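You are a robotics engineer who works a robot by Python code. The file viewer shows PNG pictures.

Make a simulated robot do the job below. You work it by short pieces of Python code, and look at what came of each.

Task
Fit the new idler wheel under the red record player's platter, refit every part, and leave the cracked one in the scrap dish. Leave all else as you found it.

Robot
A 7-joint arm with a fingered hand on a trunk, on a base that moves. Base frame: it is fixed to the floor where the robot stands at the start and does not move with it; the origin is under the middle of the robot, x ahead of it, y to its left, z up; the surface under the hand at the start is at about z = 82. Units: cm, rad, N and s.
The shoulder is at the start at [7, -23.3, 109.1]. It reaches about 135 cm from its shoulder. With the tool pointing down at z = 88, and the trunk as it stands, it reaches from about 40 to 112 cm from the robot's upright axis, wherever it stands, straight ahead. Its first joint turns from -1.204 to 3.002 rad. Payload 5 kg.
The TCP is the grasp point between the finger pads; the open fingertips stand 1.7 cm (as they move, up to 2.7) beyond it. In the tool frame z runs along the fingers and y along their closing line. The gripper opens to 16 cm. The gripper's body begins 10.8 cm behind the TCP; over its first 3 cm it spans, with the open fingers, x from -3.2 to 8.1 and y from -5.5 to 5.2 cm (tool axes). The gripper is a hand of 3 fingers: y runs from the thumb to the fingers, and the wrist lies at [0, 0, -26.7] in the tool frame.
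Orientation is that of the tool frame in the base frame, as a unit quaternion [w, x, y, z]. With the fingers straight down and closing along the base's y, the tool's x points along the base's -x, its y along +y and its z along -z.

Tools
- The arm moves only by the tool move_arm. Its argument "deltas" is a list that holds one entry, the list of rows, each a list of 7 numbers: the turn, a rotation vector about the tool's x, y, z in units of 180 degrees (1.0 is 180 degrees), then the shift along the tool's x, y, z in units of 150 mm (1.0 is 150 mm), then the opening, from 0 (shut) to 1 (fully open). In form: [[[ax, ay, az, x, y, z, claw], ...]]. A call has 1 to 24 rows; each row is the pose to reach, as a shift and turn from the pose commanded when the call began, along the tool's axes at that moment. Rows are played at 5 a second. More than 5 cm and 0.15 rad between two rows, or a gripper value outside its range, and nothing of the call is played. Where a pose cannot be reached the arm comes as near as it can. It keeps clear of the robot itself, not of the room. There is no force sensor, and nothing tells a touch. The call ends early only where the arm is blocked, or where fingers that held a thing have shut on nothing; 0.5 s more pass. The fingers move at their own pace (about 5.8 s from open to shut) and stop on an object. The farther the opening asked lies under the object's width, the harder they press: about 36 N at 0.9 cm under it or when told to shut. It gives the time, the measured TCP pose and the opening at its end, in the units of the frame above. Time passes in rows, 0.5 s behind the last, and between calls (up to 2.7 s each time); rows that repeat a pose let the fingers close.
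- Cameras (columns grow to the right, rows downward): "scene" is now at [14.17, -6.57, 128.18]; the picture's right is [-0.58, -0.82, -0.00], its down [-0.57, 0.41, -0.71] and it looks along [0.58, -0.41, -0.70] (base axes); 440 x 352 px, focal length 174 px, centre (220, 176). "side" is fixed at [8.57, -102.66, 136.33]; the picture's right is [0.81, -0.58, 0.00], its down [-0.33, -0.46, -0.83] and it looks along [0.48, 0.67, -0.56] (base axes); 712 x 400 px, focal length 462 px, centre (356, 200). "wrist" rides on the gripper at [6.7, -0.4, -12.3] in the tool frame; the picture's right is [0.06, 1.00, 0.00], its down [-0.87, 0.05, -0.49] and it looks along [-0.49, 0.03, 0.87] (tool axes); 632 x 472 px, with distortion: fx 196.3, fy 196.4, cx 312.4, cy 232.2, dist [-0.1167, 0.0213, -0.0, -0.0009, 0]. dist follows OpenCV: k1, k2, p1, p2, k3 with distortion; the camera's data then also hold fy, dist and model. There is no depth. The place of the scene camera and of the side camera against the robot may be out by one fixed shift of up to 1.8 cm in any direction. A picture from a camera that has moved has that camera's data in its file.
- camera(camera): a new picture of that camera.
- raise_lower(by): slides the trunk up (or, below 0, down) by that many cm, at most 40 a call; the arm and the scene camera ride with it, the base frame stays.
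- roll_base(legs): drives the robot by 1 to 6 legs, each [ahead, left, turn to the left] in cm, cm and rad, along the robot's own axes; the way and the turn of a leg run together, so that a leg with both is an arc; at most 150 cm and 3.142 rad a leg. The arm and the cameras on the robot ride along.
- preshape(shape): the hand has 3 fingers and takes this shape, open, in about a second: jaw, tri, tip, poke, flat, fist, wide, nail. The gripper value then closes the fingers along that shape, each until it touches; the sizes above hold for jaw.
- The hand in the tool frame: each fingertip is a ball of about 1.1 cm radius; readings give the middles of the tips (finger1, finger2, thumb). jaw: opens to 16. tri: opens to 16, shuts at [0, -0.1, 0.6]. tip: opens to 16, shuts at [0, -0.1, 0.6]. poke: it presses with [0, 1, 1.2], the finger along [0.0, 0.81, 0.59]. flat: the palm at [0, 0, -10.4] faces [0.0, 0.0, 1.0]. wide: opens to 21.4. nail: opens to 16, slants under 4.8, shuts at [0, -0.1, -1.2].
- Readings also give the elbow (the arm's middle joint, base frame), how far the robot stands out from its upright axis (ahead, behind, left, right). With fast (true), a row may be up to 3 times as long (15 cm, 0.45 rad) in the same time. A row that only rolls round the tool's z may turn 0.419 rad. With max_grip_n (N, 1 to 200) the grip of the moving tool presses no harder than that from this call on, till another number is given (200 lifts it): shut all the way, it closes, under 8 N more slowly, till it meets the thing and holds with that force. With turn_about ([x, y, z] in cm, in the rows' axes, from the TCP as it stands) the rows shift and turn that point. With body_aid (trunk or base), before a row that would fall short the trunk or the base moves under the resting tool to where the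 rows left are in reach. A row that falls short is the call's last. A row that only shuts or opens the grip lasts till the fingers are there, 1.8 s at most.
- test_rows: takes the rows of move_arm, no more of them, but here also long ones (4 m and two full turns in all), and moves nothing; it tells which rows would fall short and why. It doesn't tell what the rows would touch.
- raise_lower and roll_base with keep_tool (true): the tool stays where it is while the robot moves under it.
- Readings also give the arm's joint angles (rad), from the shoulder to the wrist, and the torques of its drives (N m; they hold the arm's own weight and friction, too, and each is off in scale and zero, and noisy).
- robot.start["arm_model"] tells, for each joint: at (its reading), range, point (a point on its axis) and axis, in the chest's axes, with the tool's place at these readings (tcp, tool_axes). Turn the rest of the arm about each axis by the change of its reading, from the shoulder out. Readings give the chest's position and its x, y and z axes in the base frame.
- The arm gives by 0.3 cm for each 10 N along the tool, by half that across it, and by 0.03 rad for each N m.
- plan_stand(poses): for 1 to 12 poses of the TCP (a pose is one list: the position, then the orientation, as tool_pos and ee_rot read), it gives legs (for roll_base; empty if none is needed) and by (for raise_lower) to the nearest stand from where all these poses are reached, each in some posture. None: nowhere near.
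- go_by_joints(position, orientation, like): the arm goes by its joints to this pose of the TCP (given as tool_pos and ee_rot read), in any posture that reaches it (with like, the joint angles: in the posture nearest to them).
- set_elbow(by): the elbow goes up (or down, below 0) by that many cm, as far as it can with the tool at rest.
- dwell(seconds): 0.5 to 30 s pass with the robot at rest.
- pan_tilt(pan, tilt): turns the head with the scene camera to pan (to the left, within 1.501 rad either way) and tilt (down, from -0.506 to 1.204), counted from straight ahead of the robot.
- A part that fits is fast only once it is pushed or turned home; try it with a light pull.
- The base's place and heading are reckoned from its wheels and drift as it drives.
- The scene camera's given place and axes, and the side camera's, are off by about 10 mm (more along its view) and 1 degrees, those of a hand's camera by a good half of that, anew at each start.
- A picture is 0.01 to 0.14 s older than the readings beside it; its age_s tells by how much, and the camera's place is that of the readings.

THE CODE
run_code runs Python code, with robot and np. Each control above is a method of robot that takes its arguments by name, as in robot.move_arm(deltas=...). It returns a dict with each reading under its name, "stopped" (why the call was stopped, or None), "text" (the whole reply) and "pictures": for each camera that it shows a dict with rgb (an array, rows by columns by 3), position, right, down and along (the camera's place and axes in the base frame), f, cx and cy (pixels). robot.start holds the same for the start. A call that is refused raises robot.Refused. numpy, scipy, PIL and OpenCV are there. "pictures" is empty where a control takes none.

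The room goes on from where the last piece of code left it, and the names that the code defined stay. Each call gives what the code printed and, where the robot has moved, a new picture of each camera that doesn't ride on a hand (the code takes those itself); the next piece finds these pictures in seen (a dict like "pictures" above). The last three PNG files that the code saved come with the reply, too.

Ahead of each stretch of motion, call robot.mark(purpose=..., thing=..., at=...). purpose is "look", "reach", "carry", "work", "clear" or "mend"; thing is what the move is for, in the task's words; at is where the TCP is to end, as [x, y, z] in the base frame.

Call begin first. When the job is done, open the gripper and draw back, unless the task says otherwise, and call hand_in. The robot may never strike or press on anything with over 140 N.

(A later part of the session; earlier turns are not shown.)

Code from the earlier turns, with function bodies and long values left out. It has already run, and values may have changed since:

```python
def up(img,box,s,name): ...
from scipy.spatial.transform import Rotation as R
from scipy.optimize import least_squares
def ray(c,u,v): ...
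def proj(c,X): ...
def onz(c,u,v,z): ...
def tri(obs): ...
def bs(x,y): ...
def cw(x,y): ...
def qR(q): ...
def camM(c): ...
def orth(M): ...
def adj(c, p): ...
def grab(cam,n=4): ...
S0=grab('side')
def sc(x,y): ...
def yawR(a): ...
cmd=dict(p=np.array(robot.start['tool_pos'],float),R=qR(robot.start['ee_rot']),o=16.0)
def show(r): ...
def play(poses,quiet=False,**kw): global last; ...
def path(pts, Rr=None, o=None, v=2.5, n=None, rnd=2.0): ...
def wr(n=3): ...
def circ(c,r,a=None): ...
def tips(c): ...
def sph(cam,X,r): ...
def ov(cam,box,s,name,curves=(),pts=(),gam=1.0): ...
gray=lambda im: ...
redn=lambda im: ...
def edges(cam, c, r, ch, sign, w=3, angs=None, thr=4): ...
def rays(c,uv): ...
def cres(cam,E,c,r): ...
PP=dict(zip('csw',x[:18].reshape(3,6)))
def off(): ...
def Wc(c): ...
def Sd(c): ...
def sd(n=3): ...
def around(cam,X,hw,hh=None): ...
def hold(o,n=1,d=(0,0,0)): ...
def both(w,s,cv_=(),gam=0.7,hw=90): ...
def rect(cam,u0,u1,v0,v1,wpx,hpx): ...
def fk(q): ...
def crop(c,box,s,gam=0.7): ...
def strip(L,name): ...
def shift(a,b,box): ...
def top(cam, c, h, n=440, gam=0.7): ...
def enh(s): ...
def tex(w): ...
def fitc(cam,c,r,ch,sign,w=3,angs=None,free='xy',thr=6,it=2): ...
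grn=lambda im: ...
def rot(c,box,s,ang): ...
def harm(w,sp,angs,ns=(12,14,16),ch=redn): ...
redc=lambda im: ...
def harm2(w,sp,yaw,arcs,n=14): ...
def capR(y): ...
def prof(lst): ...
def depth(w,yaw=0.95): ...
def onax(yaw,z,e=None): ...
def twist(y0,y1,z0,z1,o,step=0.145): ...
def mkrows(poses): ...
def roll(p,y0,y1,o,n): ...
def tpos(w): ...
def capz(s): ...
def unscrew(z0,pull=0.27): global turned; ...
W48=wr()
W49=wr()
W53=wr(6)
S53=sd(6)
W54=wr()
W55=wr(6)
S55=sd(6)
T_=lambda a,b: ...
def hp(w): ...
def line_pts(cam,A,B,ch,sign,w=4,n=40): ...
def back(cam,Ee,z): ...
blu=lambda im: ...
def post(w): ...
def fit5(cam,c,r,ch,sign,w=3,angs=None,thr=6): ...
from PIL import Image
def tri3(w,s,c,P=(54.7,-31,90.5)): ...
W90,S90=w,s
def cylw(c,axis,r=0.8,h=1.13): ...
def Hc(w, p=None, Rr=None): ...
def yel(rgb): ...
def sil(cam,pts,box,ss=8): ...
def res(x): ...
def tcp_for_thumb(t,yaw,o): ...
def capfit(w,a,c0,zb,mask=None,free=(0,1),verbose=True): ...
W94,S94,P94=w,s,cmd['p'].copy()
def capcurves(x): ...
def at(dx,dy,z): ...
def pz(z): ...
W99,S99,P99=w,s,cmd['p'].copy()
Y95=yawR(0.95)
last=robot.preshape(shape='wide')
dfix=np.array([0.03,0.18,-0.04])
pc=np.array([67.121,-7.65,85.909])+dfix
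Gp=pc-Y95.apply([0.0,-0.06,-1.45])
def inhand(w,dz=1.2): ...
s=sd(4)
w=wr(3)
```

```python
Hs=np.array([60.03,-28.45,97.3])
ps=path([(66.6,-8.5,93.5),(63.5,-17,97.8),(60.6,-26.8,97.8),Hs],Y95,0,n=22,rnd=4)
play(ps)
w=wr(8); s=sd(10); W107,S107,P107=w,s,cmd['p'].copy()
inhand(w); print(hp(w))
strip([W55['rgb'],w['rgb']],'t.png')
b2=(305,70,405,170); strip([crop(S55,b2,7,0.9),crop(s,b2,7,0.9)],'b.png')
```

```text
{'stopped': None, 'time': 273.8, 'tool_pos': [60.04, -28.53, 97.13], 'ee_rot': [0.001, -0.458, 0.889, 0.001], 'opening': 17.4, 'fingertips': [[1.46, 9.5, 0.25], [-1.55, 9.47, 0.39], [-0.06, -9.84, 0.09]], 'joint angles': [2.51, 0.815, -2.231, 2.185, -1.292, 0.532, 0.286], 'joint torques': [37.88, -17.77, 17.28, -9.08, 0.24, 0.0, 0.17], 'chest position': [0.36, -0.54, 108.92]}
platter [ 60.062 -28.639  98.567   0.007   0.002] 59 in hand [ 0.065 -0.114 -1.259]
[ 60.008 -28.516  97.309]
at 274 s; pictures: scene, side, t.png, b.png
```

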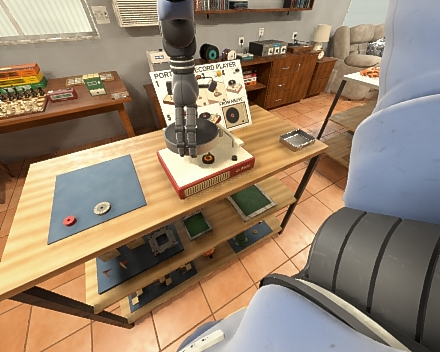

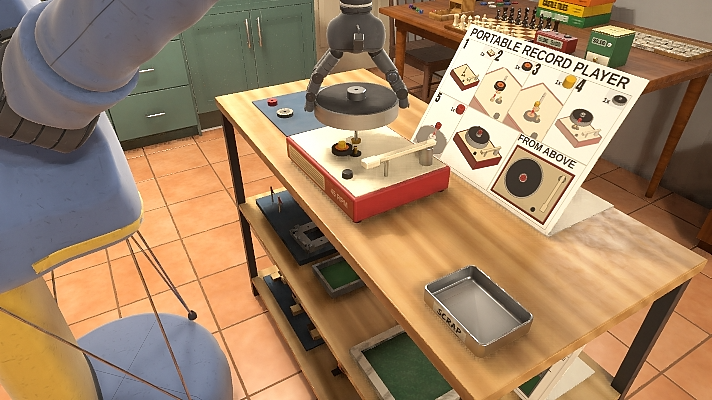

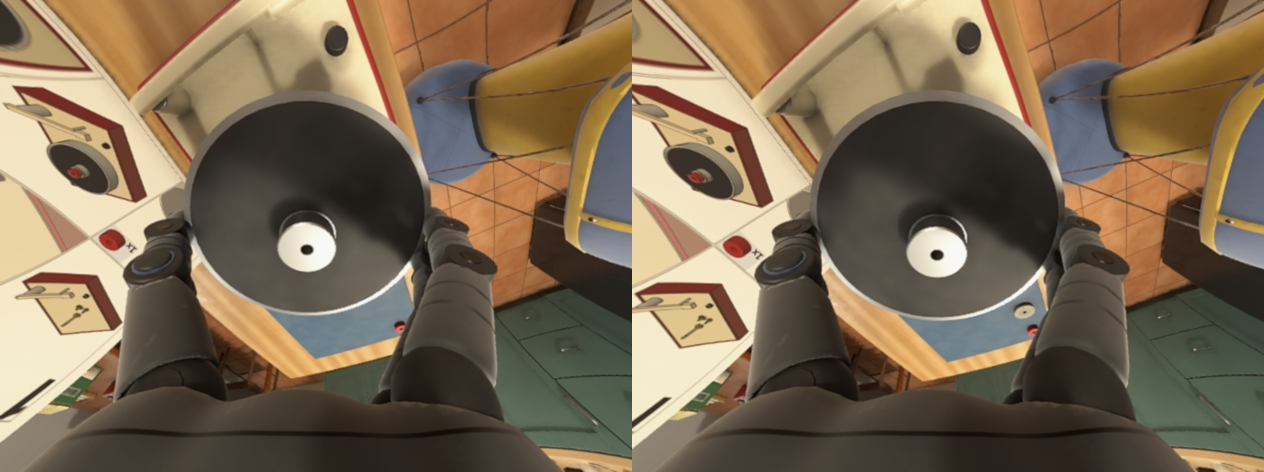

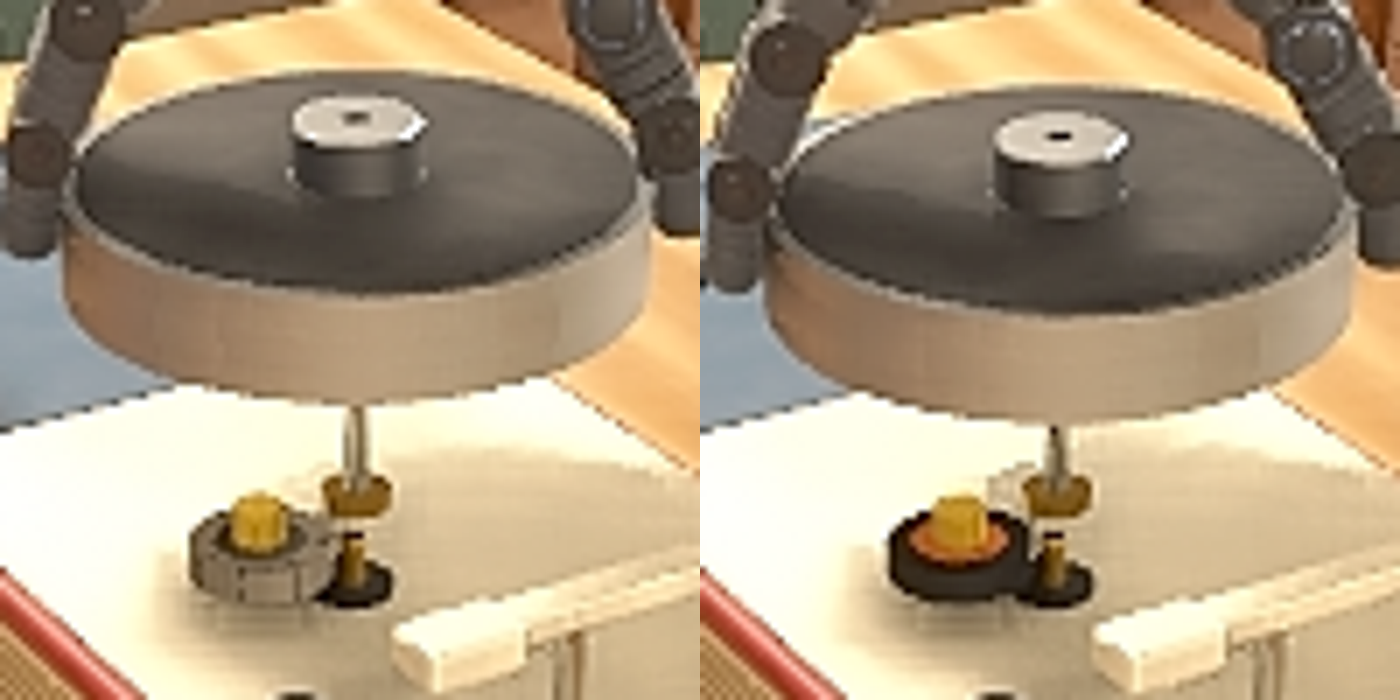

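```python
def knobfit(w):
    a=Wc(w)
    uv=proj(a,[50.3,-39.3,88.6])[0].round().astype(int); box=(uv[0]-20,max(0,uv[1]-24),uv[0]+18,uv[1]+24)
    g=gray(w['rgb'])[box[1]:box[3],box[0]:box[2]].astype(float)
    hi=np.percentile(g,80); M=np.clip((hi*0.85-g)/(hi*0.85-hi*0.4),0,1)
    res=lambda x:(sil(a,np.vstack(cylw([x[0],x[1],88.06+0.55],[0,0,1],x[2],1.1)),box)-M).ravel()
    r=least_squares(res,[50.3,-39.3,1.2],jac=lambda x:np.stack([(res(x+e*0.02)-res(x-e*0.02))/0.04 for e in np.eye(3)],1))
    return r.x
for nm,ww,dz in (('53',W53,.85),('54',W54,.8),('55',W55,.8),('107',W107,1.25)):
    f=fit5(Wc(ww),hp(ww)+[0,0,dz],8.253,gray,1,w=5)[0]; k=knobfit(ww)
    print(nm,f,'knob',k,'rel',f[:2]-k[:2])
for nm,ww in (('90',W90),('94',W94),('99',W99)):
    k=knobfit(ww)
    try:
        f=fitc(Wc(ww),(60.1,-28.5,88.585),1.09,blu,1,angs=np.r_[np.arange(-80,-10,5),np.arange(130,170,5)] if nm!='90' else np.r_[np.arange(-80,-10,5)],free='xy')[0]
        print(nm,k,f,f[:2]-k[:2])
    except Exception as e: print(nm,k,e)
for nm,ss,z in (('53',S53,91.63),('55',S55,99.1),('107',S107,98.5)):
    sa=Sd(ss)
    print(nm,fitc(sa,(60.15,-28.5,z),8.253,gray,1,w=3,free='xy'), fitc(sa,(60.15,-28.5,z+1.52),1.9,gray,-1,w=3,free='xy'))
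cc=grab('scene',10); C107=cc
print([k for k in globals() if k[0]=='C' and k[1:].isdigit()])
ov(adj(cc,PP['c']),(155,110,235,175),14,'t.png',[circ([60.1,-28.55,95.3],8.72),circ([60.1,-28.55,88.585],1.09)],gam=0.8)
```

```text
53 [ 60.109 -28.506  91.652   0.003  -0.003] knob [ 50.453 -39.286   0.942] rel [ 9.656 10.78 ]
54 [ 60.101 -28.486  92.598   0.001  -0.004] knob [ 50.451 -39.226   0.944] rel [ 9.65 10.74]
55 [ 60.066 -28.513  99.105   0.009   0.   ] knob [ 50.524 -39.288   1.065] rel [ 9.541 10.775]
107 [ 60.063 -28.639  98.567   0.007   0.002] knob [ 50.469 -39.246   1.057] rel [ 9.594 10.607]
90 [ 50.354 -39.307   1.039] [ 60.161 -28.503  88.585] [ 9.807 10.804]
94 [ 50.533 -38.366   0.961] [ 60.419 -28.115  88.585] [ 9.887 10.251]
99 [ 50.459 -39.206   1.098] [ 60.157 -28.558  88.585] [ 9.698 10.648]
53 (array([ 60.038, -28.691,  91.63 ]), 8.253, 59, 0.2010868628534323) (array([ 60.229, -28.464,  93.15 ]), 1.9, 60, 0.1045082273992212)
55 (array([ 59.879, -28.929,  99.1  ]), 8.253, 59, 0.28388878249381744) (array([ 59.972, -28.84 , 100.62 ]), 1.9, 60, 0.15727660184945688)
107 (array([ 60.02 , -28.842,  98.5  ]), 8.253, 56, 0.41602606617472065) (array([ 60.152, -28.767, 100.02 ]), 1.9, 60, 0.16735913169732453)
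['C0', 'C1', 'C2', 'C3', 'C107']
at 274 s; pictures: t.png
```

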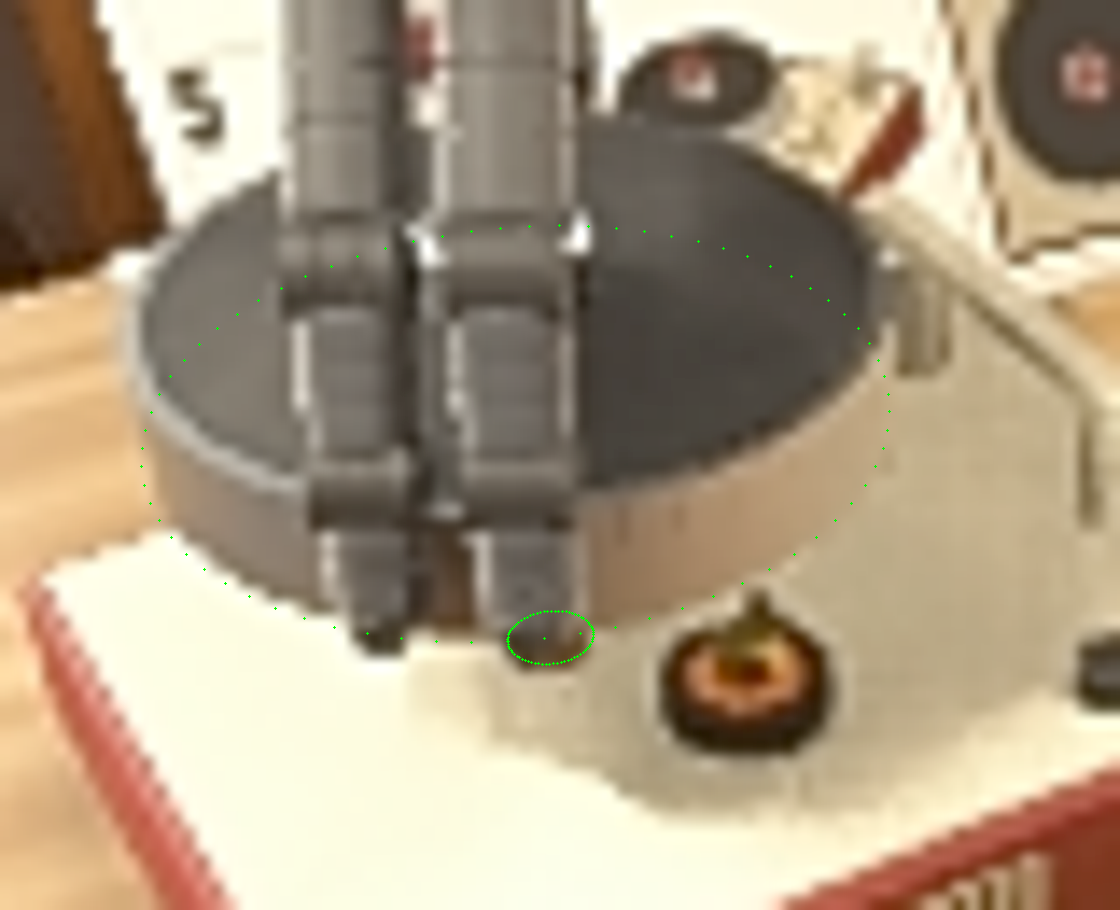

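```python
X=np.array([60.02,-28.32])
play([((*X,z),Y95,0) for z in (97.05,96.75,96.5,96.25,96.0,95.7)])
w=wr(4); s=sd(6); W108,S108=w,s
f=inhand(w); print(hp(w)); k=knobfit(w); print(f[:2]-k[:2])
```

```text
{'stopped': None, 'time': 275.3, 'tool_pos': [60.1, -28.57, 95.5], 'ee_rot': [0.001, -0.458, 0.889, 0.001], 'opening': 17.4, 'fingertips': [[1.46, 9.5, 0.25], [-1.55, 9.47, 0.39], [-0.06, -9.84, 0.09]], 'joint angles': [2.484, 0.817, -2.232, 2.196, -1.279, 0.504, 0.298], 'joint torques': [38.23, -15.66, 17.16, -10.61, -0.05, -0.36, 0.26], 'chest position': [0.36, -0.53, 108.93]}
platter [ 59.998 -28.5    96.86    0.01    0.006] 59 in hand [ 0.07  -0.125 -1.252]
[ 59.938 -28.366  95.609]
[ 9.641 10.738]
at 275 s; pictures: scene, side
```

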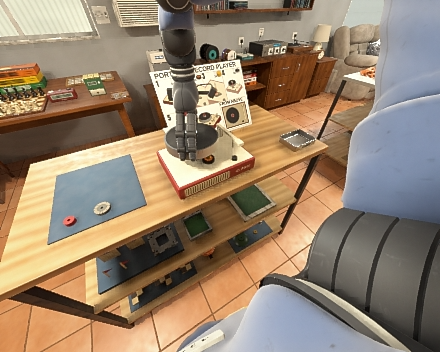

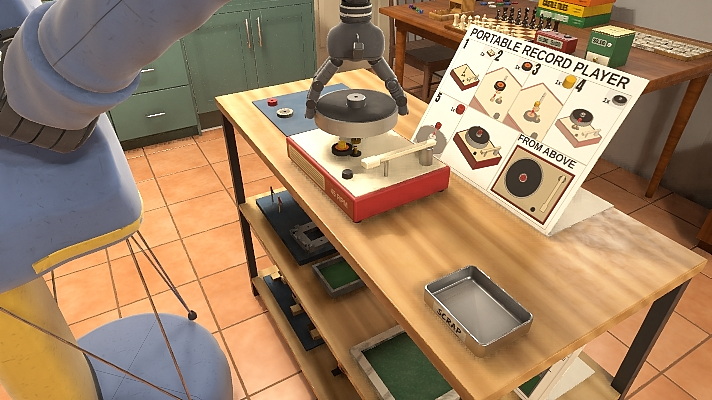

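```python
Yl=R.from_rotvec([-0.004,0.005,0])*Y95
play([((*X,z),Yl,0) for z in (95.35,94.95,94.55,94.15,93.8,93.5,93.2)])
w=wr(4); s=sd(6); W109,S109=w,s
f=inhand(w); print(hp(w)); k=knobfit(w); print(f[:2]-k[:2])
Image.fromarray(crop(w,(255,200,355,300),9,0.8)).save('c.png')
```

```text
{'stopped': None, 'time': 277.0, 'tool_pos': [60.13, -28.44, 93.24], 'ee_rot': [0.001, -0.458, 0.889, 0.001], 'opening': 17.27, 'fingertips': [[1.46, 9.5, 0.25], [-1.55, 9.47, 0.39], [0.05, -9.78, 0.05]], 'joint angles': [2.456, 0.819, -2.248, 2.208, -1.253, 0.464, 0.312], 'joint torques': [36.35, -14.77, 16.36, -8.05, -0.55, -0.38, 0.29], 'chest position': [0.35, -0.41, 109.02]}
platter [ 60.069 -28.485  94.545   0.015   0.009] 59 in hand [ 0.064 -0.109 -1.257]
[ 60.018 -28.366  93.289]
[ 9.653 10.761]
at 277 s; pictures: scene, side, c.png
```

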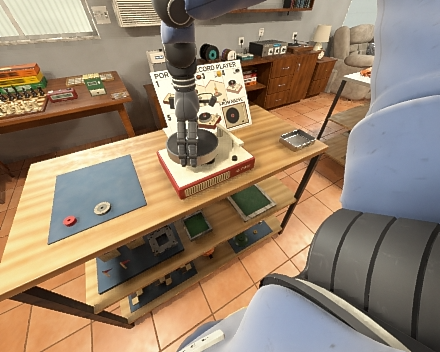

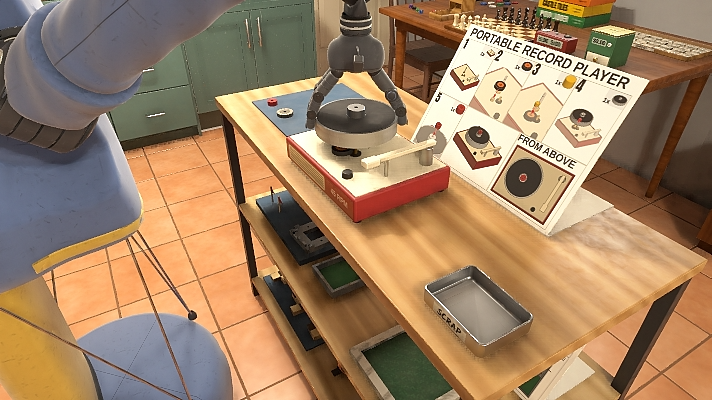

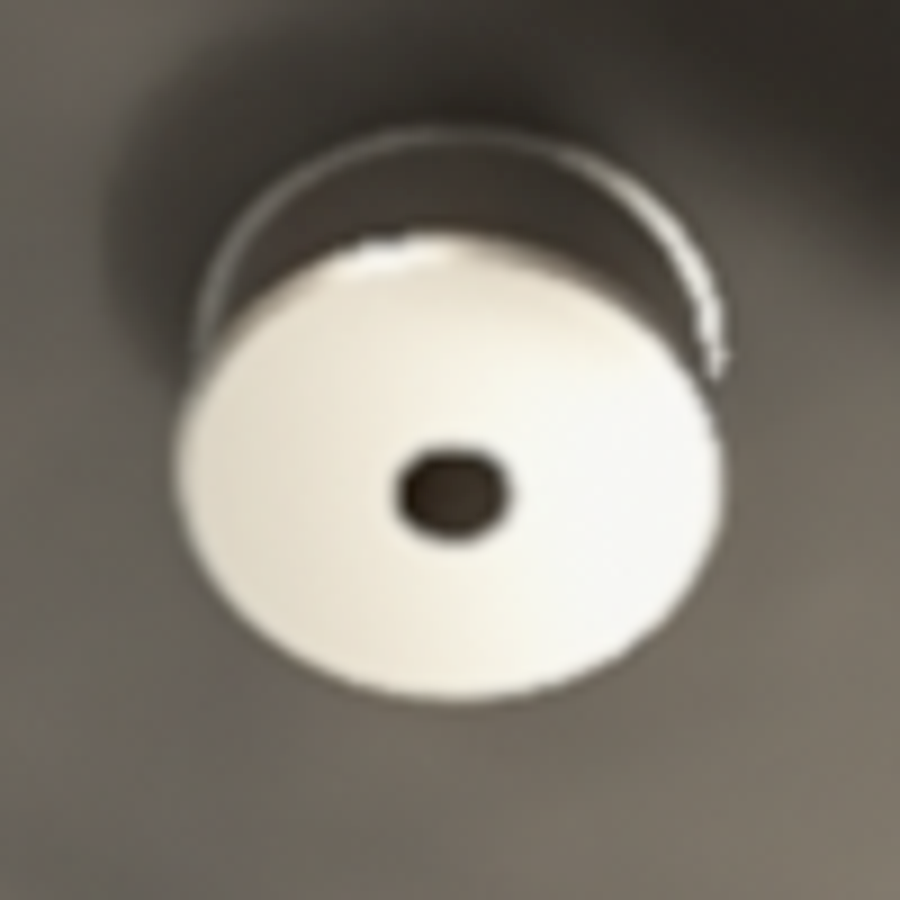

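```python
X=np.array([60.06,-28.30])
play([((*X,z),Yl,0) for z in (92.85,92.45,92.05,91.65,91.3)])
w=wr(3); f=inhand(w); print(hp(w)); k=knobfit(w); print(f[:2]-k[:2])
lag=(last['tool_pos'][2]+hp(w)[2])/2-cmd['p'][2]; print('lag',lag)
if lag<0.25 and not last['stopped']:
    play([((*X,z),Yl,0) for z in (91.0,90.7,90.45,90.25)])
    w=wr(4); f=inhand(w); print(hp(w)); k=knobfit(w); print(f[:2]-k[:2])
s=sd(8); W110,S110=w,s
b2=(305,95,405,175); strip([crop(S53,b2,7,0.9),crop(s,b2,7,0.9)],'b.png')
strip([crop(W53,(255,200,355,300),7,0.8),crop(w,(255,200,355,300),7,0.8)],'c.png')
```

```text
{'stopped': None, 'time': 278.2, 'tool_pos': [60.06, -28.41, 91.35], 'ee_rot': [0.001, -0.458, 0.889, 0.001], 'opening': 17.26, 'fingertips': [[1.46, 9.5, 0.25], [-1.55, 9.47, 0.39], [0.05, -9.78, 0.05]], 'joint angles': [2.424, 0.822, -2.251, 2.218, -1.239, 0.428, 0.323], 'joint torques': [39.1, -14.59, 16.51, -9.76, -0.66, -0.52, 0.12], 'chest position': [0.35, -0.42, 109.02]}
platter [ 60.129 -28.572  92.619   0.007   0.001] 59 in hand [ 0.069 -0.113 -1.251]
[ 60.078 -28.446  91.369]
[ 9.693 10.761]
lag 0.05925280500596841
{'stopped': None, 'time': 279.3, 'tool_pos': [60.01, -28.47, 90.4], 'ee_rot': [0.0, -0.458, 0.889, 0.0], 'opening': 17.26, 'fingertips': [[1.46, 9.5, 0.25], [-1.55, 9.47, 0.39], [0.05, -9.78, 0.05]], 'joint angles': [2.409, 0.824, -2.253, 2.222, -1.234, 0.41, 0.326], 'joint torques': [38.14, -14.55, 15.46, -7.32, -0.52, -0.47, 0.27], 'chest position': [0.33, -0.4, 109.02]}
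platter [ 60.119 -28.561  91.676   0.004  -0.003] 59 in hand [ 0.055 -0.115 -1.286]
[ 60.057 -28.449  90.39 ]
[ 9.703 10.8  ]
at 279 s; pictures: scene, side, b.png, c.png
```

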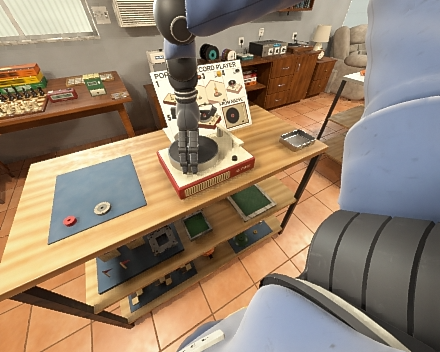

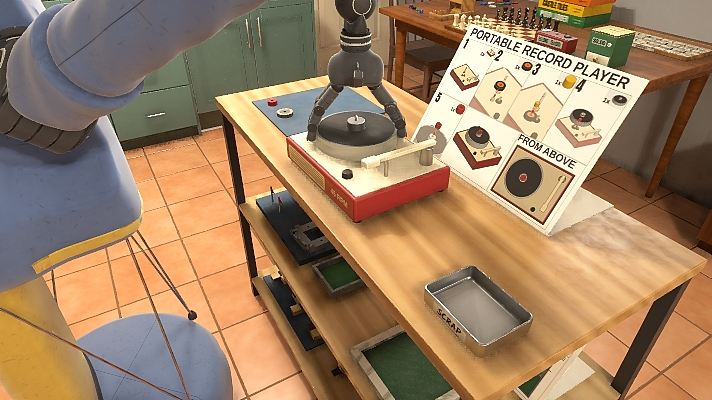

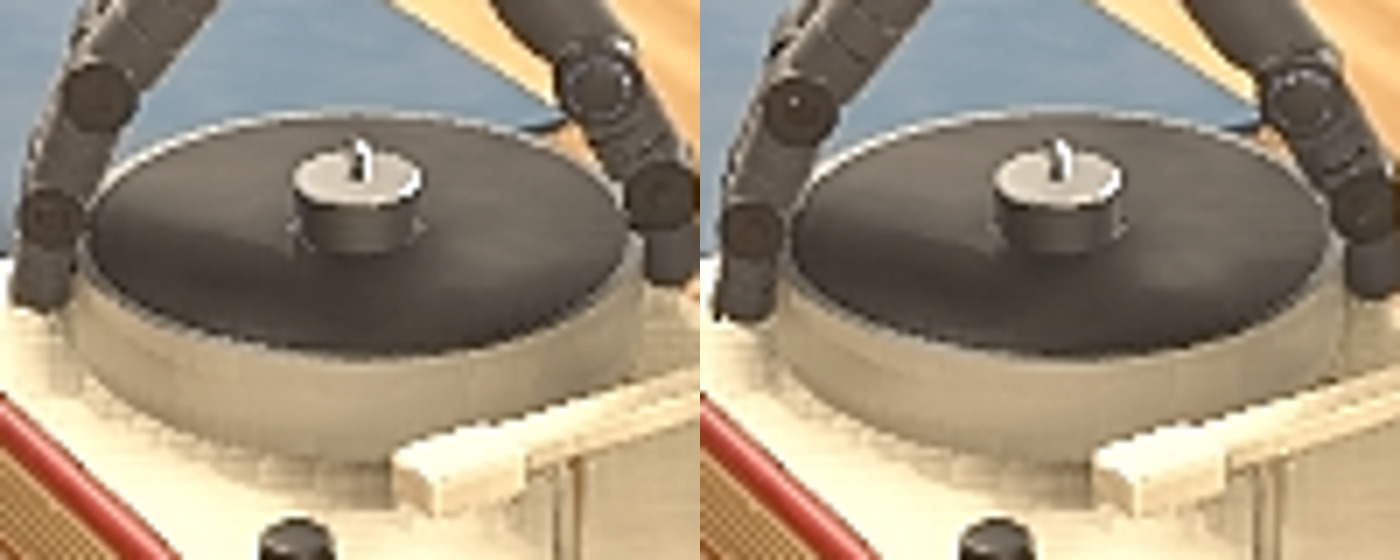

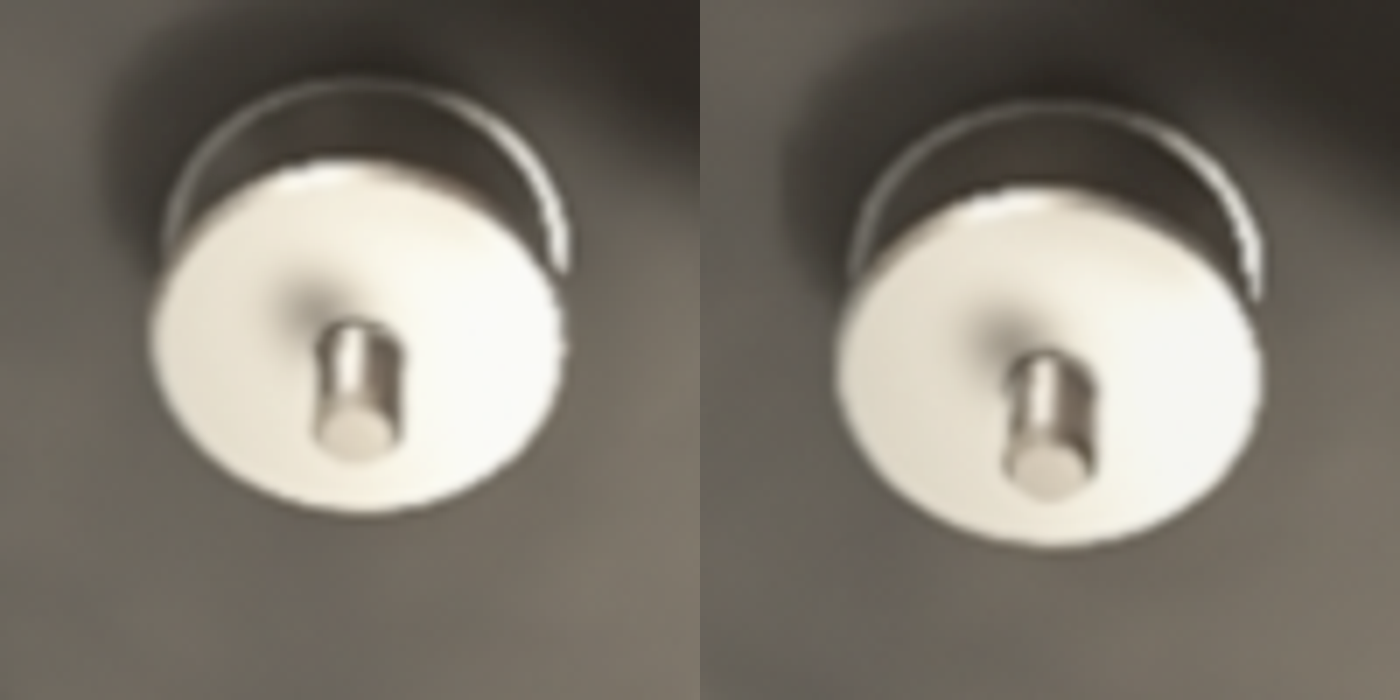

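```python
cmd['p']=cmd['p']+[0,-0.11,0.03]; p0=cmd['p'].copy()
robot.mark(purpose='clear',thing='platter',at=[float(v) for v in p0+[0,1,7.5]])
play([(p0,Y95,19.6)]+[(p0+d_,Y95,19.6) for d_ in ([0,0,0.6],[0,0,2.2],[0,0,4.4],[0,0.4,6.4],[0,1,7.5])])
last=robot.preshape(shape='jaw'); OMAX=16; cmd['o']=16
yn=4.03; Rn=yawR(yn)*R.from_rotvec([-0.03,0,0])
N0=np.array([60.27,12.65,84.4])-yawR(yn).apply([0,0.15,0])
robot.mark(purpose='reach',thing='red nut (platter cap)',at=[float(v) for v in N0])
ps=path([(60.1,-14,98.5),(N0[0],N0[1]-2,92),(N0[0],N0[1],86.6)],Y95,3.9,n=24,rnd=6)
ps=[(p,yawR(0.95+(yn-0.95)*(i+1)/24)*R.from_rotvec([-0.03*(i+1)/24,0,0]),3.9) for i,(p,_,_) in enumerate(ps)]
play(ps)
w=wr(6); s=sd(8); W111,S111,P111=w,s,cmd['p'].copy()
a=Hc(w); print(hp(w),cmd['p'])
f=fitc(a,(60.27,12.65,84.05),1.38,redc,-1,w=5,angs=np.degrees(yn)+np.arange(-100,100,6),free='xy'); print(f)
fh=fitc(a,f[0],0.42,gray,1,w=3,free='xyr'); print(fh)
ov(a,(265,165,365,265),10,'c.png',[circ(fh[0],1.38),circ(fh[0]-[0,0,1.45],1.38)],gam=0.8)
b2=(305,95,405,175); strip([crop(S0,b2,7,0.9),crop(s,b2,7,0.9)],'b.png')
```

```text
{'stopped': None, 'time': 280.8, 'tool_pos': [60.19, -27.4, 97.84], 'ee_rot': [0.001, -0.458, 0.889, 0.001], 'opening': 19.69, 'fingertips': [[1.54, 10.85, -0.51], [-1.55, 11.01, -0.59], [0.04, -11.13, -0.7]], 'joint angles': [2.506, 0.792, -2.218, 2.18, -1.286, 0.545, 0.305], 'joint torques': [35.39, -15.46, 15.62, -9.12, 0.19, -0.04, 0.18], 'chest position': [0.31, -0.39, 109.0]}
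{'stopped': None, 'time': 286.9, 'tool_pos': [60.09, 12.79, 86.61], 'ee_rot': [0.015, 0.903, 0.429, 0.007], 'opening': 3.77, 'fingertips': [[1.45, 2.89, 0.56], [-1.44, 2.99, 0.58], [0.01, -3.06, 0.44]], 'joint angles': [2.332, 0.037, -2.136, 2.0, -0.826, 0.473, -2.107], 'joint torques': [42.98, 10.14, 12.54, -9.22, 0.01, -0.34, 0.33], 'chest position': [0.4, -0.08, 109.02]}
[59.946 12.864 86.761] [60.154 12.745 86.6  ]
(array([60.237, 12.616, 84.05 ]), 1.38, 34, 0.09972509144672714)
(array([60.244, 12.617, 84.05 ]), np.float64(0.38778175044166385), 60, 0.011749963479693863)
at 287 s; pictures: scene, side, c.png, b.png
```

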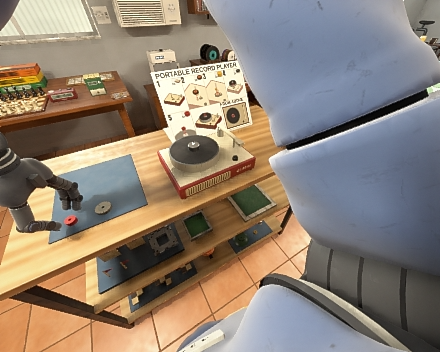

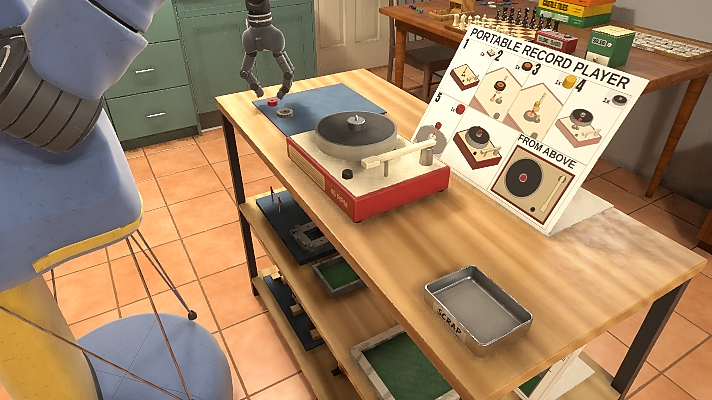

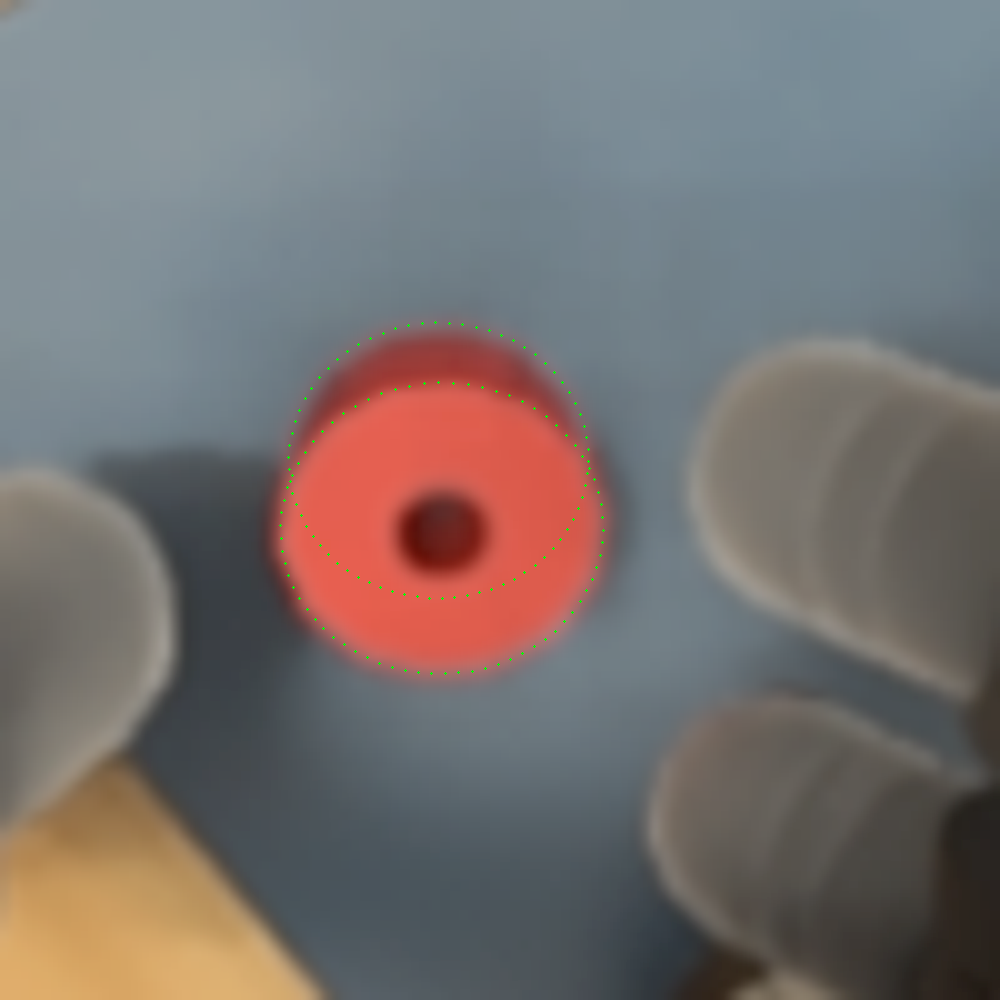

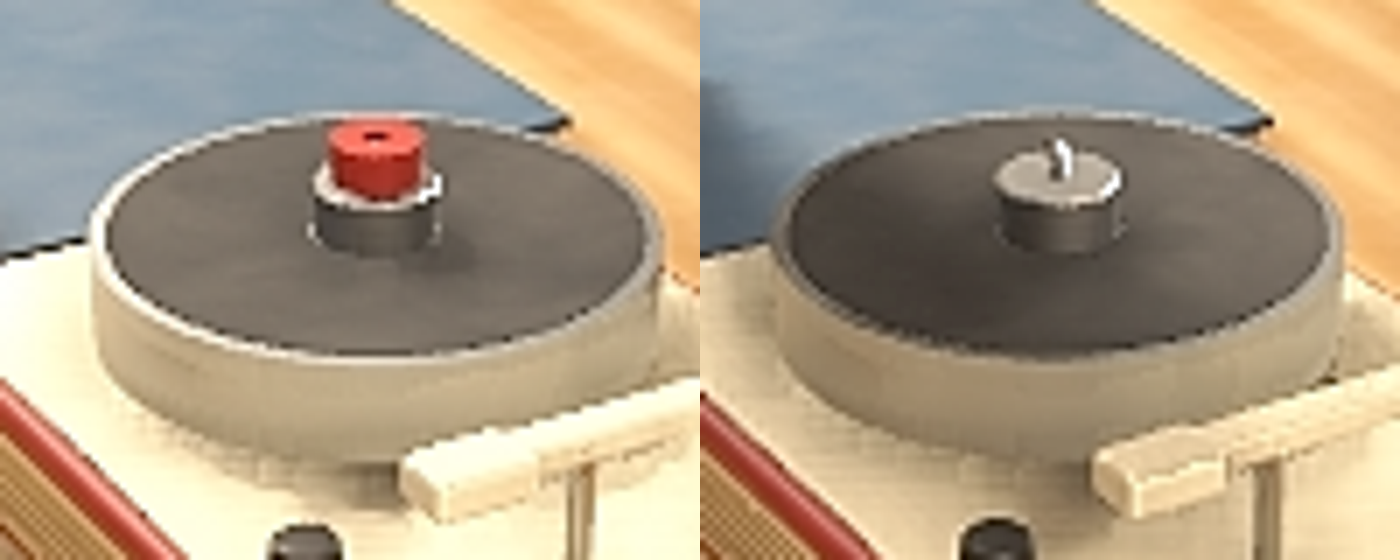

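```python
N=np.array([60.244,12.617,84.42])-yawR(yn).apply([0.0,0.12,0])
robot.mark(purpose='reach',thing='red nut (platter cap)',at=[float(v) for v in N])
play([(N+[0,0,1.5],Rn,3.5),(N+[0,0,0.7],Rn,3.2),(N+[0,0,0.2],Rn,3.2),(N,Rn,3.2),(N,Rn,0),(N-[0,0,0.1],Rn,0)],max_grip_n=6)
def nutin(w,dz=0.4):
    a=Wc(w); Rr=qR(w['rd']['ee_rot']); c0=hp(w)+Rr.apply([0,0.12,dz])
    ya_=np.degrees(np.arctan2(*(-Rr.apply([1,0,0]))[[1,0]]))
    fh=fitc(a,c0,0.4,gray,1,w=4,free='xyr')
    ft=fitc(a,fh[0],1.38,redc,-1,w=3,angs=ya_+np.r_[np.arange(-120,85,5)],free='xyz')
    print('hole',Rr.inv().apply(fh[0]-hp(w)),round(fh[1],3),'top',Rr.inv().apply(ft[0]-hp(w)),ft[2:]); return fh[0],ft[0]
w=wr(5); W112=w; nutin(w); print(hp(w))
robot.mark(purpose='carry',thing='red nut (platter cap)',at=[60.05,-28.45,95.4])
play([(N+[0,0,z],Rn,0) for z in (0.2,0.7,1.4)])
w=wr(5); s=sd(4); W113=w; nutin(w)
for ww in (W48,W49): nutin(ww)
strip([crop(ww,(275,190,345,260),7,0.8) for ww in (W48,W112,W113)],'c.png')
```

```text
{'stopped': None, 'time': 289.4, 'tool_pos': [60.16, 12.69, 84.52], 'ee_rot': [0.013, 0.902, 0.431, 0.008], 'opening': 1.72, 'fingertips': [[1.41, 1.77, 0.63], [-1.56, 2.01, 0.67], [0.03, -2.09, 0.45]], 'joint angles': [2.302, 0.033, -2.149, 2.002, -0.819, 0.44, -2.108], 'joint torques': [42.68, 8.47, 9.54, -8.78, 0.0, -0.27, 0.11], 'chest position': [0.38, -0.11, 109.02]}
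hole [0.032 0.089 0.399] 0.386 top [-0.722  0.071  1.549] (41, 0.16322293287925044)
[60.042 12.672 84.596]
{'stopped': None, 'time': 290.6, 'tool_pos': [60.12, 12.62, 85.81], 'ee_rot': [0.013, 0.902, 0.431, 0.007], 'opening': 1.63, 'fingertips': [[1.41, 1.77, 0.63], [-1.56, 2.01, 0.67], [0.03, -2.09, 0.45]], 'joint angles': [2.327, 0.037, -2.147, 2.002, -0.815, 0.463, -2.108], 'joint torques': [44.09, 8.96, 11.76, -7.98, 0.1, -0.16, 0.17], 'chest position': [0.38, -0.22, 109.0]}
hole [0.036 0.155 0.401] 0.388 top [-0.477  0.173  1.18 ] (41, 0.20524674743173296)
hole [-0.134  0.113  0.4  ] 0.39 top [-0.412  0.044  0.788] (36, 0.13248249287324082)
hole [-0.214  0.067  0.4  ] 0.389 top [-0.565 -0.023  0.908] (35, 0.20146725289525497)
at 291 s; pictures: scene, side, c.png
```

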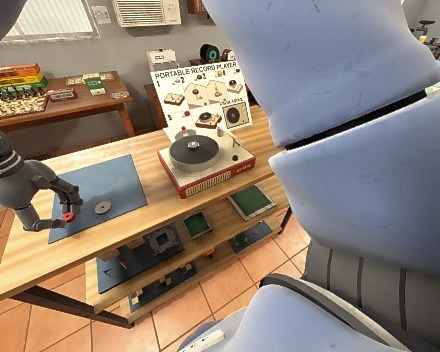

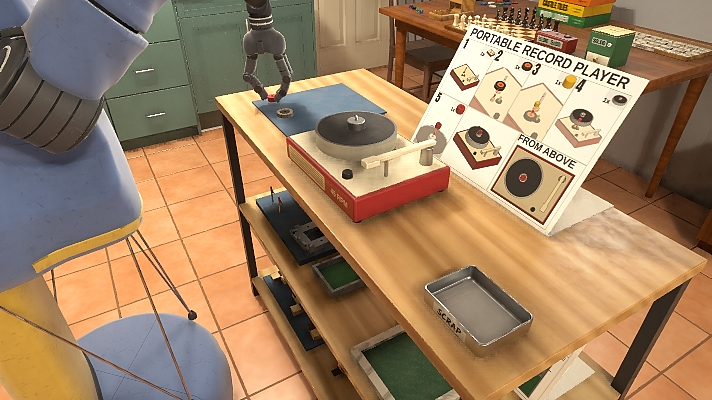

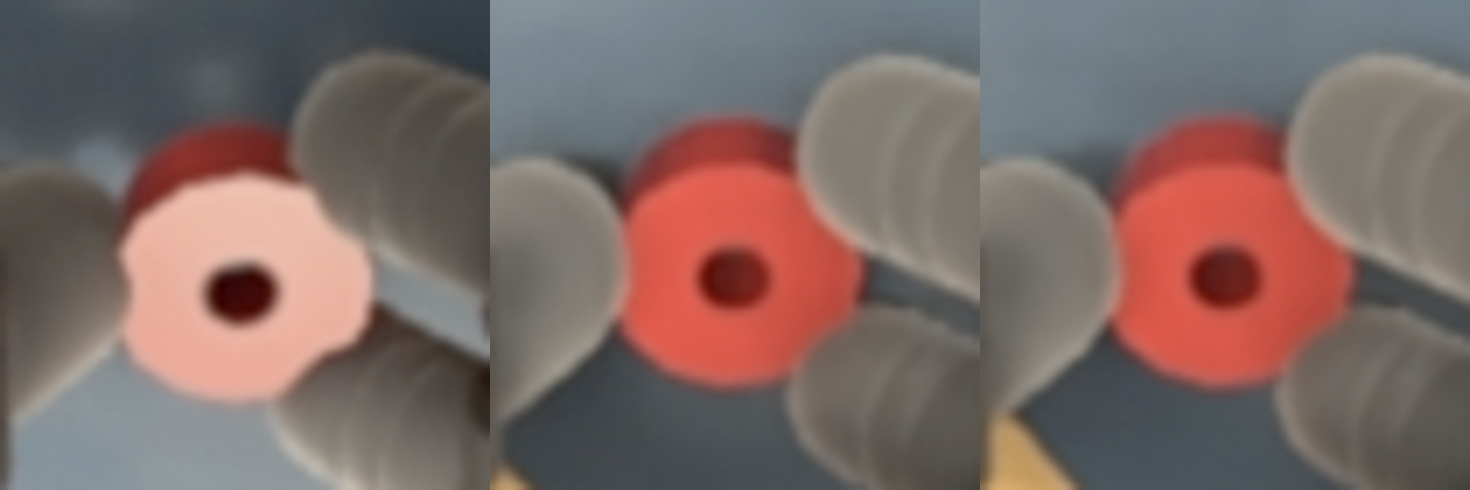

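```python
play(path([(60.15,9,87.3),(60.1,-6,88.8)],Rn,0,n=8,rnd=3))
w=wr(2); h_,_=nutin(w); hx=Rn.inv().apply(h_-hp(w))[0]
Hn=np.array([60.14,-28.52,96.75])-yawR(yn).apply([0.03,0.11,0])
if hx<0.08 and not last['stopped']:
    play(path([(60.1,-17,97.0),(Hn[0],-26.5,97.6),Hn],Rn,0,n=12,rnd=4))
    w=wr(8); s=sd(8); W114,S114,P114=w,s,cmd['p'].copy()
    h_,_=nutin(w)
    f=fit5(Wc(w),[60.15,-28.5,91.63],8.253,gray,1,w=5); print('platter',f,'hp',hp(w),'hole',h_)
    ov(Wc(w),(265,165,365,265),10,'c.png',[circ([*f[0][:2],f[0][2]+1.52],1.9),circ([*f[0][:2],f[0][2]+2.82],0.35),circ(h_,1.38),circ(h_-[0,0,1.35],1.38)],gam=0.8)
    Image.fromarray(crop(s,(330,85,385,135),18,0.8)).save('b.png')
```

```text
{'stopped': None, 'time': 292.8, 'tool_pos': [60.04, -6.19, 88.92], 'ee_rot': [0.013, 0.902, 0.431, 0.007], 'opening': 1.63, 'fingertips': [[1.41, 1.77, 0.63], [-1.56, 2.01, 0.67], [0.03, -2.09, 0.45]], 'joint angles': [2.403, 0.361, -2.238, 2.192, -0.904, 0.429, -2.316], 'joint torques': [40.65, -2.38, 12.68, -7.08, 0.19, -0.5, 0.23], 'chest position': [0.51, -0.35, 108.93]}
hole [0.046 0.16  0.401] 0.383 top [-0.488  0.163  1.259] (41, 0.19921811330108707)
{'stopped': None, 'time': 295.6, 'tool_pos': [59.94, -28.57, 96.67], 'ee_rot': [0.013, 0.903, 0.43, 0.007], 'opening': 1.63, 'fingertips': [[1.41, 1.77, 0.63], [-1.56, 2.01, 0.67], [0.03, -2.09, 0.45]], 'joint angles': [2.567, 0.771, -2.323, 2.208, -1.211, 0.511, -2.763], 'joint torques': [34.14, -15.72, 15.14, -8.06, 0.27, 0.14, 0.18], 'chest position': [0.43, -0.47, 109.0]}
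hole [0.043 0.161 0.401] 0.384 top [-0.305  0.19   0.957] (40, 0.21668692047114768)
platter (array([ 60.034, -28.386,  91.625,  -0.009,   0.011]), 48, 0.007099861257876761) hp [ 59.905 -28.428  96.727] hole [ 60.066 -28.503  96.33 ]
at 296 s; pictures: scene, side, c.png, b.png
```

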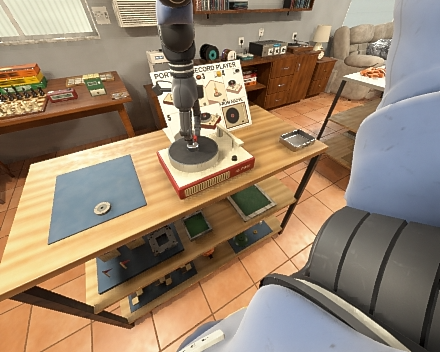

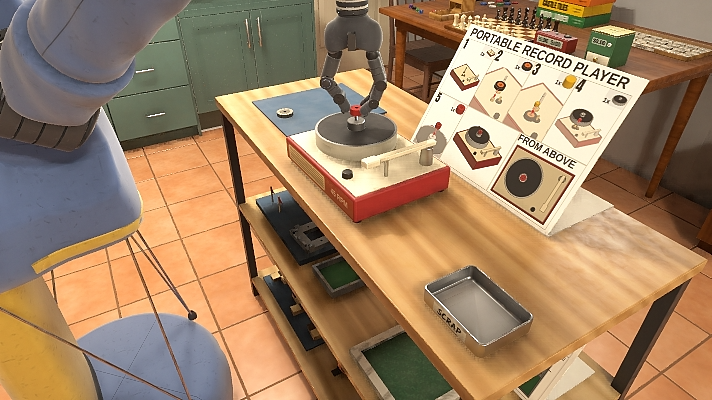

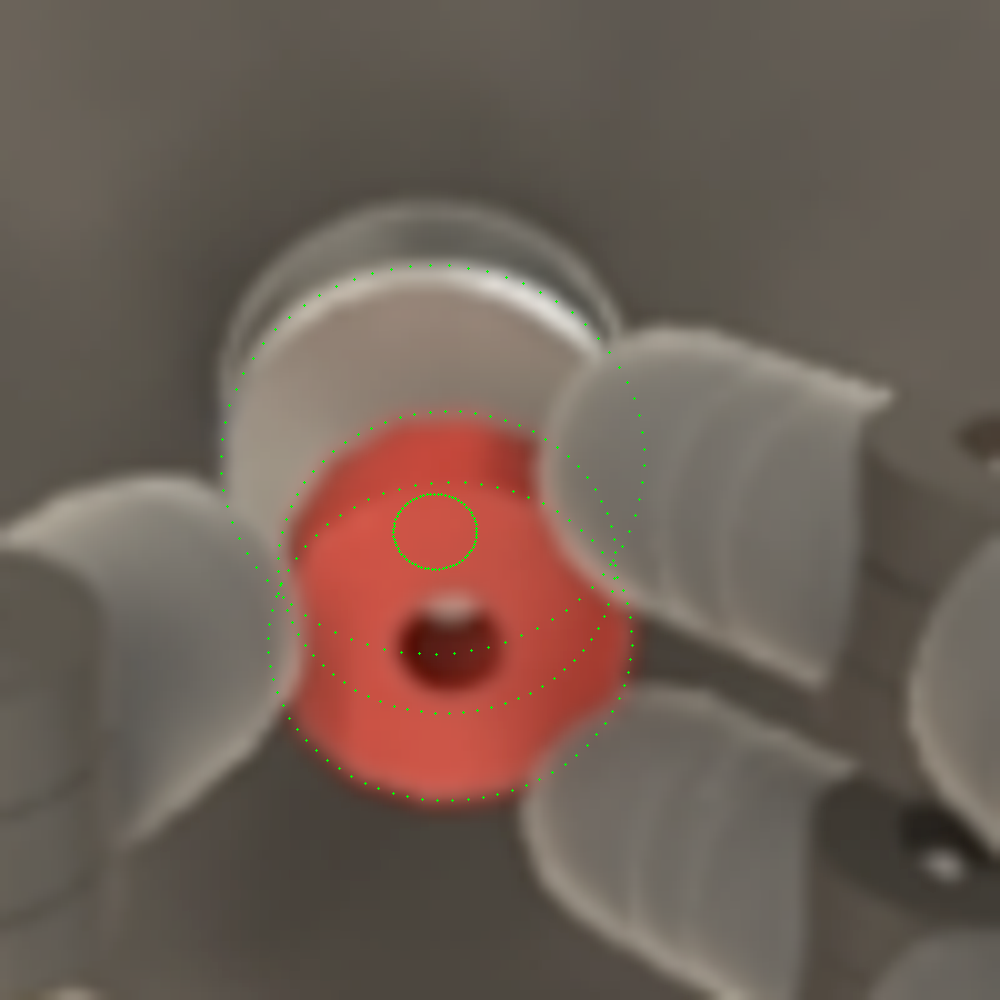

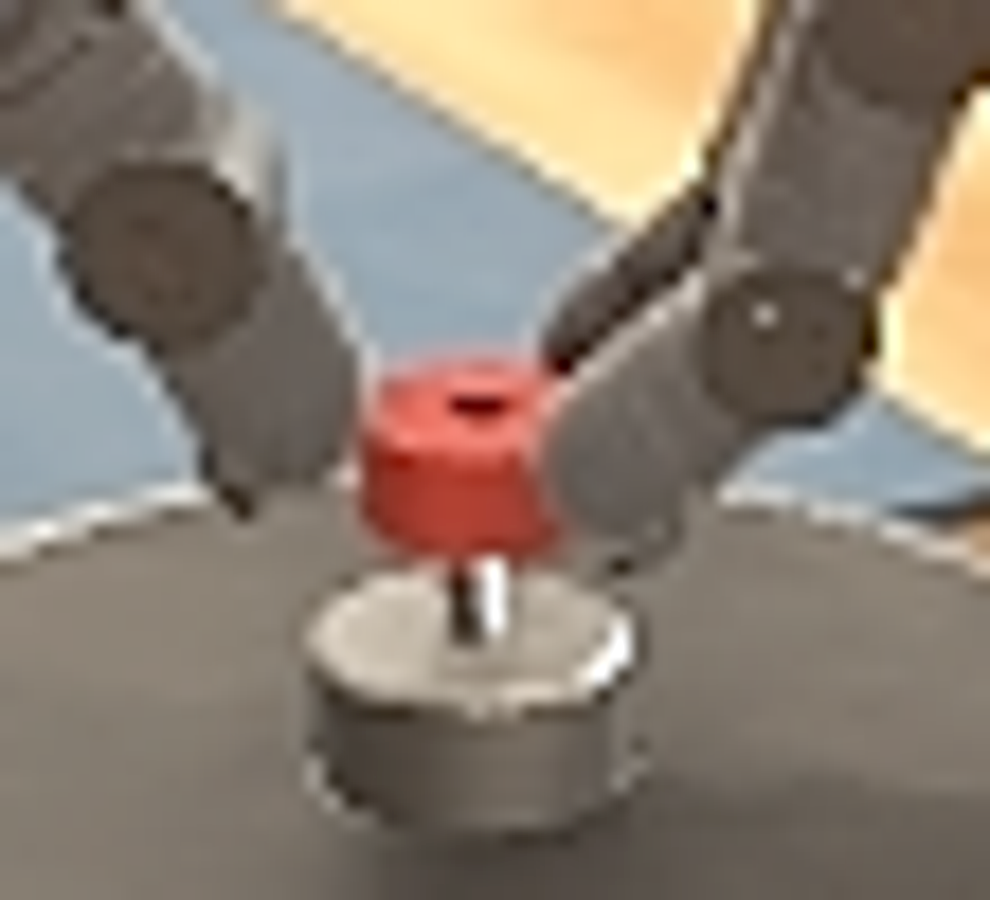

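```python
XN=cmd['p'][:2]+[0.01,0.09]
play([((*XN,z),Rn,0) for z in (96.55,96.3,96.05,95.85,95.65)])
w=wr(6); s=sd(8); W115,S115,P115=w,s,cmd['p'].copy()
h_,_=nutin(w)
f=fit5(Wc(w),[60.15,-28.5,91.63],8.253,gray,1,w=5); print('platter',f,'hp',hp(w),'hole',h_,'tpos',tpos(w),cmd['p'])
ov(Wc(w),(265,165,365,265),10,'c.png',[circ([*f[0][:2],f[0][2]+1.52],1.9),circ([*f[0][:2],f[0][2]+2.82],0.35)],gam=0.8)
Image.fromarray(crop(s,(330,85,385,135),18,0.8)).save('b.png')
print(capz(s))
```

```text
{'stopped': None, 'time': 296.9, 'tool_pos': [60.15, -28.41, 95.8], 'ee_rot': [0.014, 0.902, 0.431, 0.007], 'opening': 1.69, 'fingertips': [[1.51, 1.71, 0.61], [-1.56, 2.01, 0.67], [0.03, -2.09, 0.45]], 'joint angles': [2.552, 0.773, -2.323, 2.211, -1.204, 0.494, -2.758], 'joint torques': [30.75, -14.77, 12.16, -8.01, 0.18, -0.66, 0.25], 'chest position': [0.39, -0.45, 109.0]}
hole [-0.279  0.196  0.402] 0.374 top [-1.387  0.061  2.118] (41, 0.18217879774568435)
platter (array([ 59.861, -28.542,  91.699,   0.001,   0.005]), 49, 0.007030386817401535) hp [ 59.91  -28.52   95.904] hole [ 59.897 -28.869  95.508] tpos [ 60.22  -28.517  95.848] [ 60.046 -28.384  95.65 ]
106.78420038535646
at 297 s; pictures: scene, side, c.png, b.png
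```

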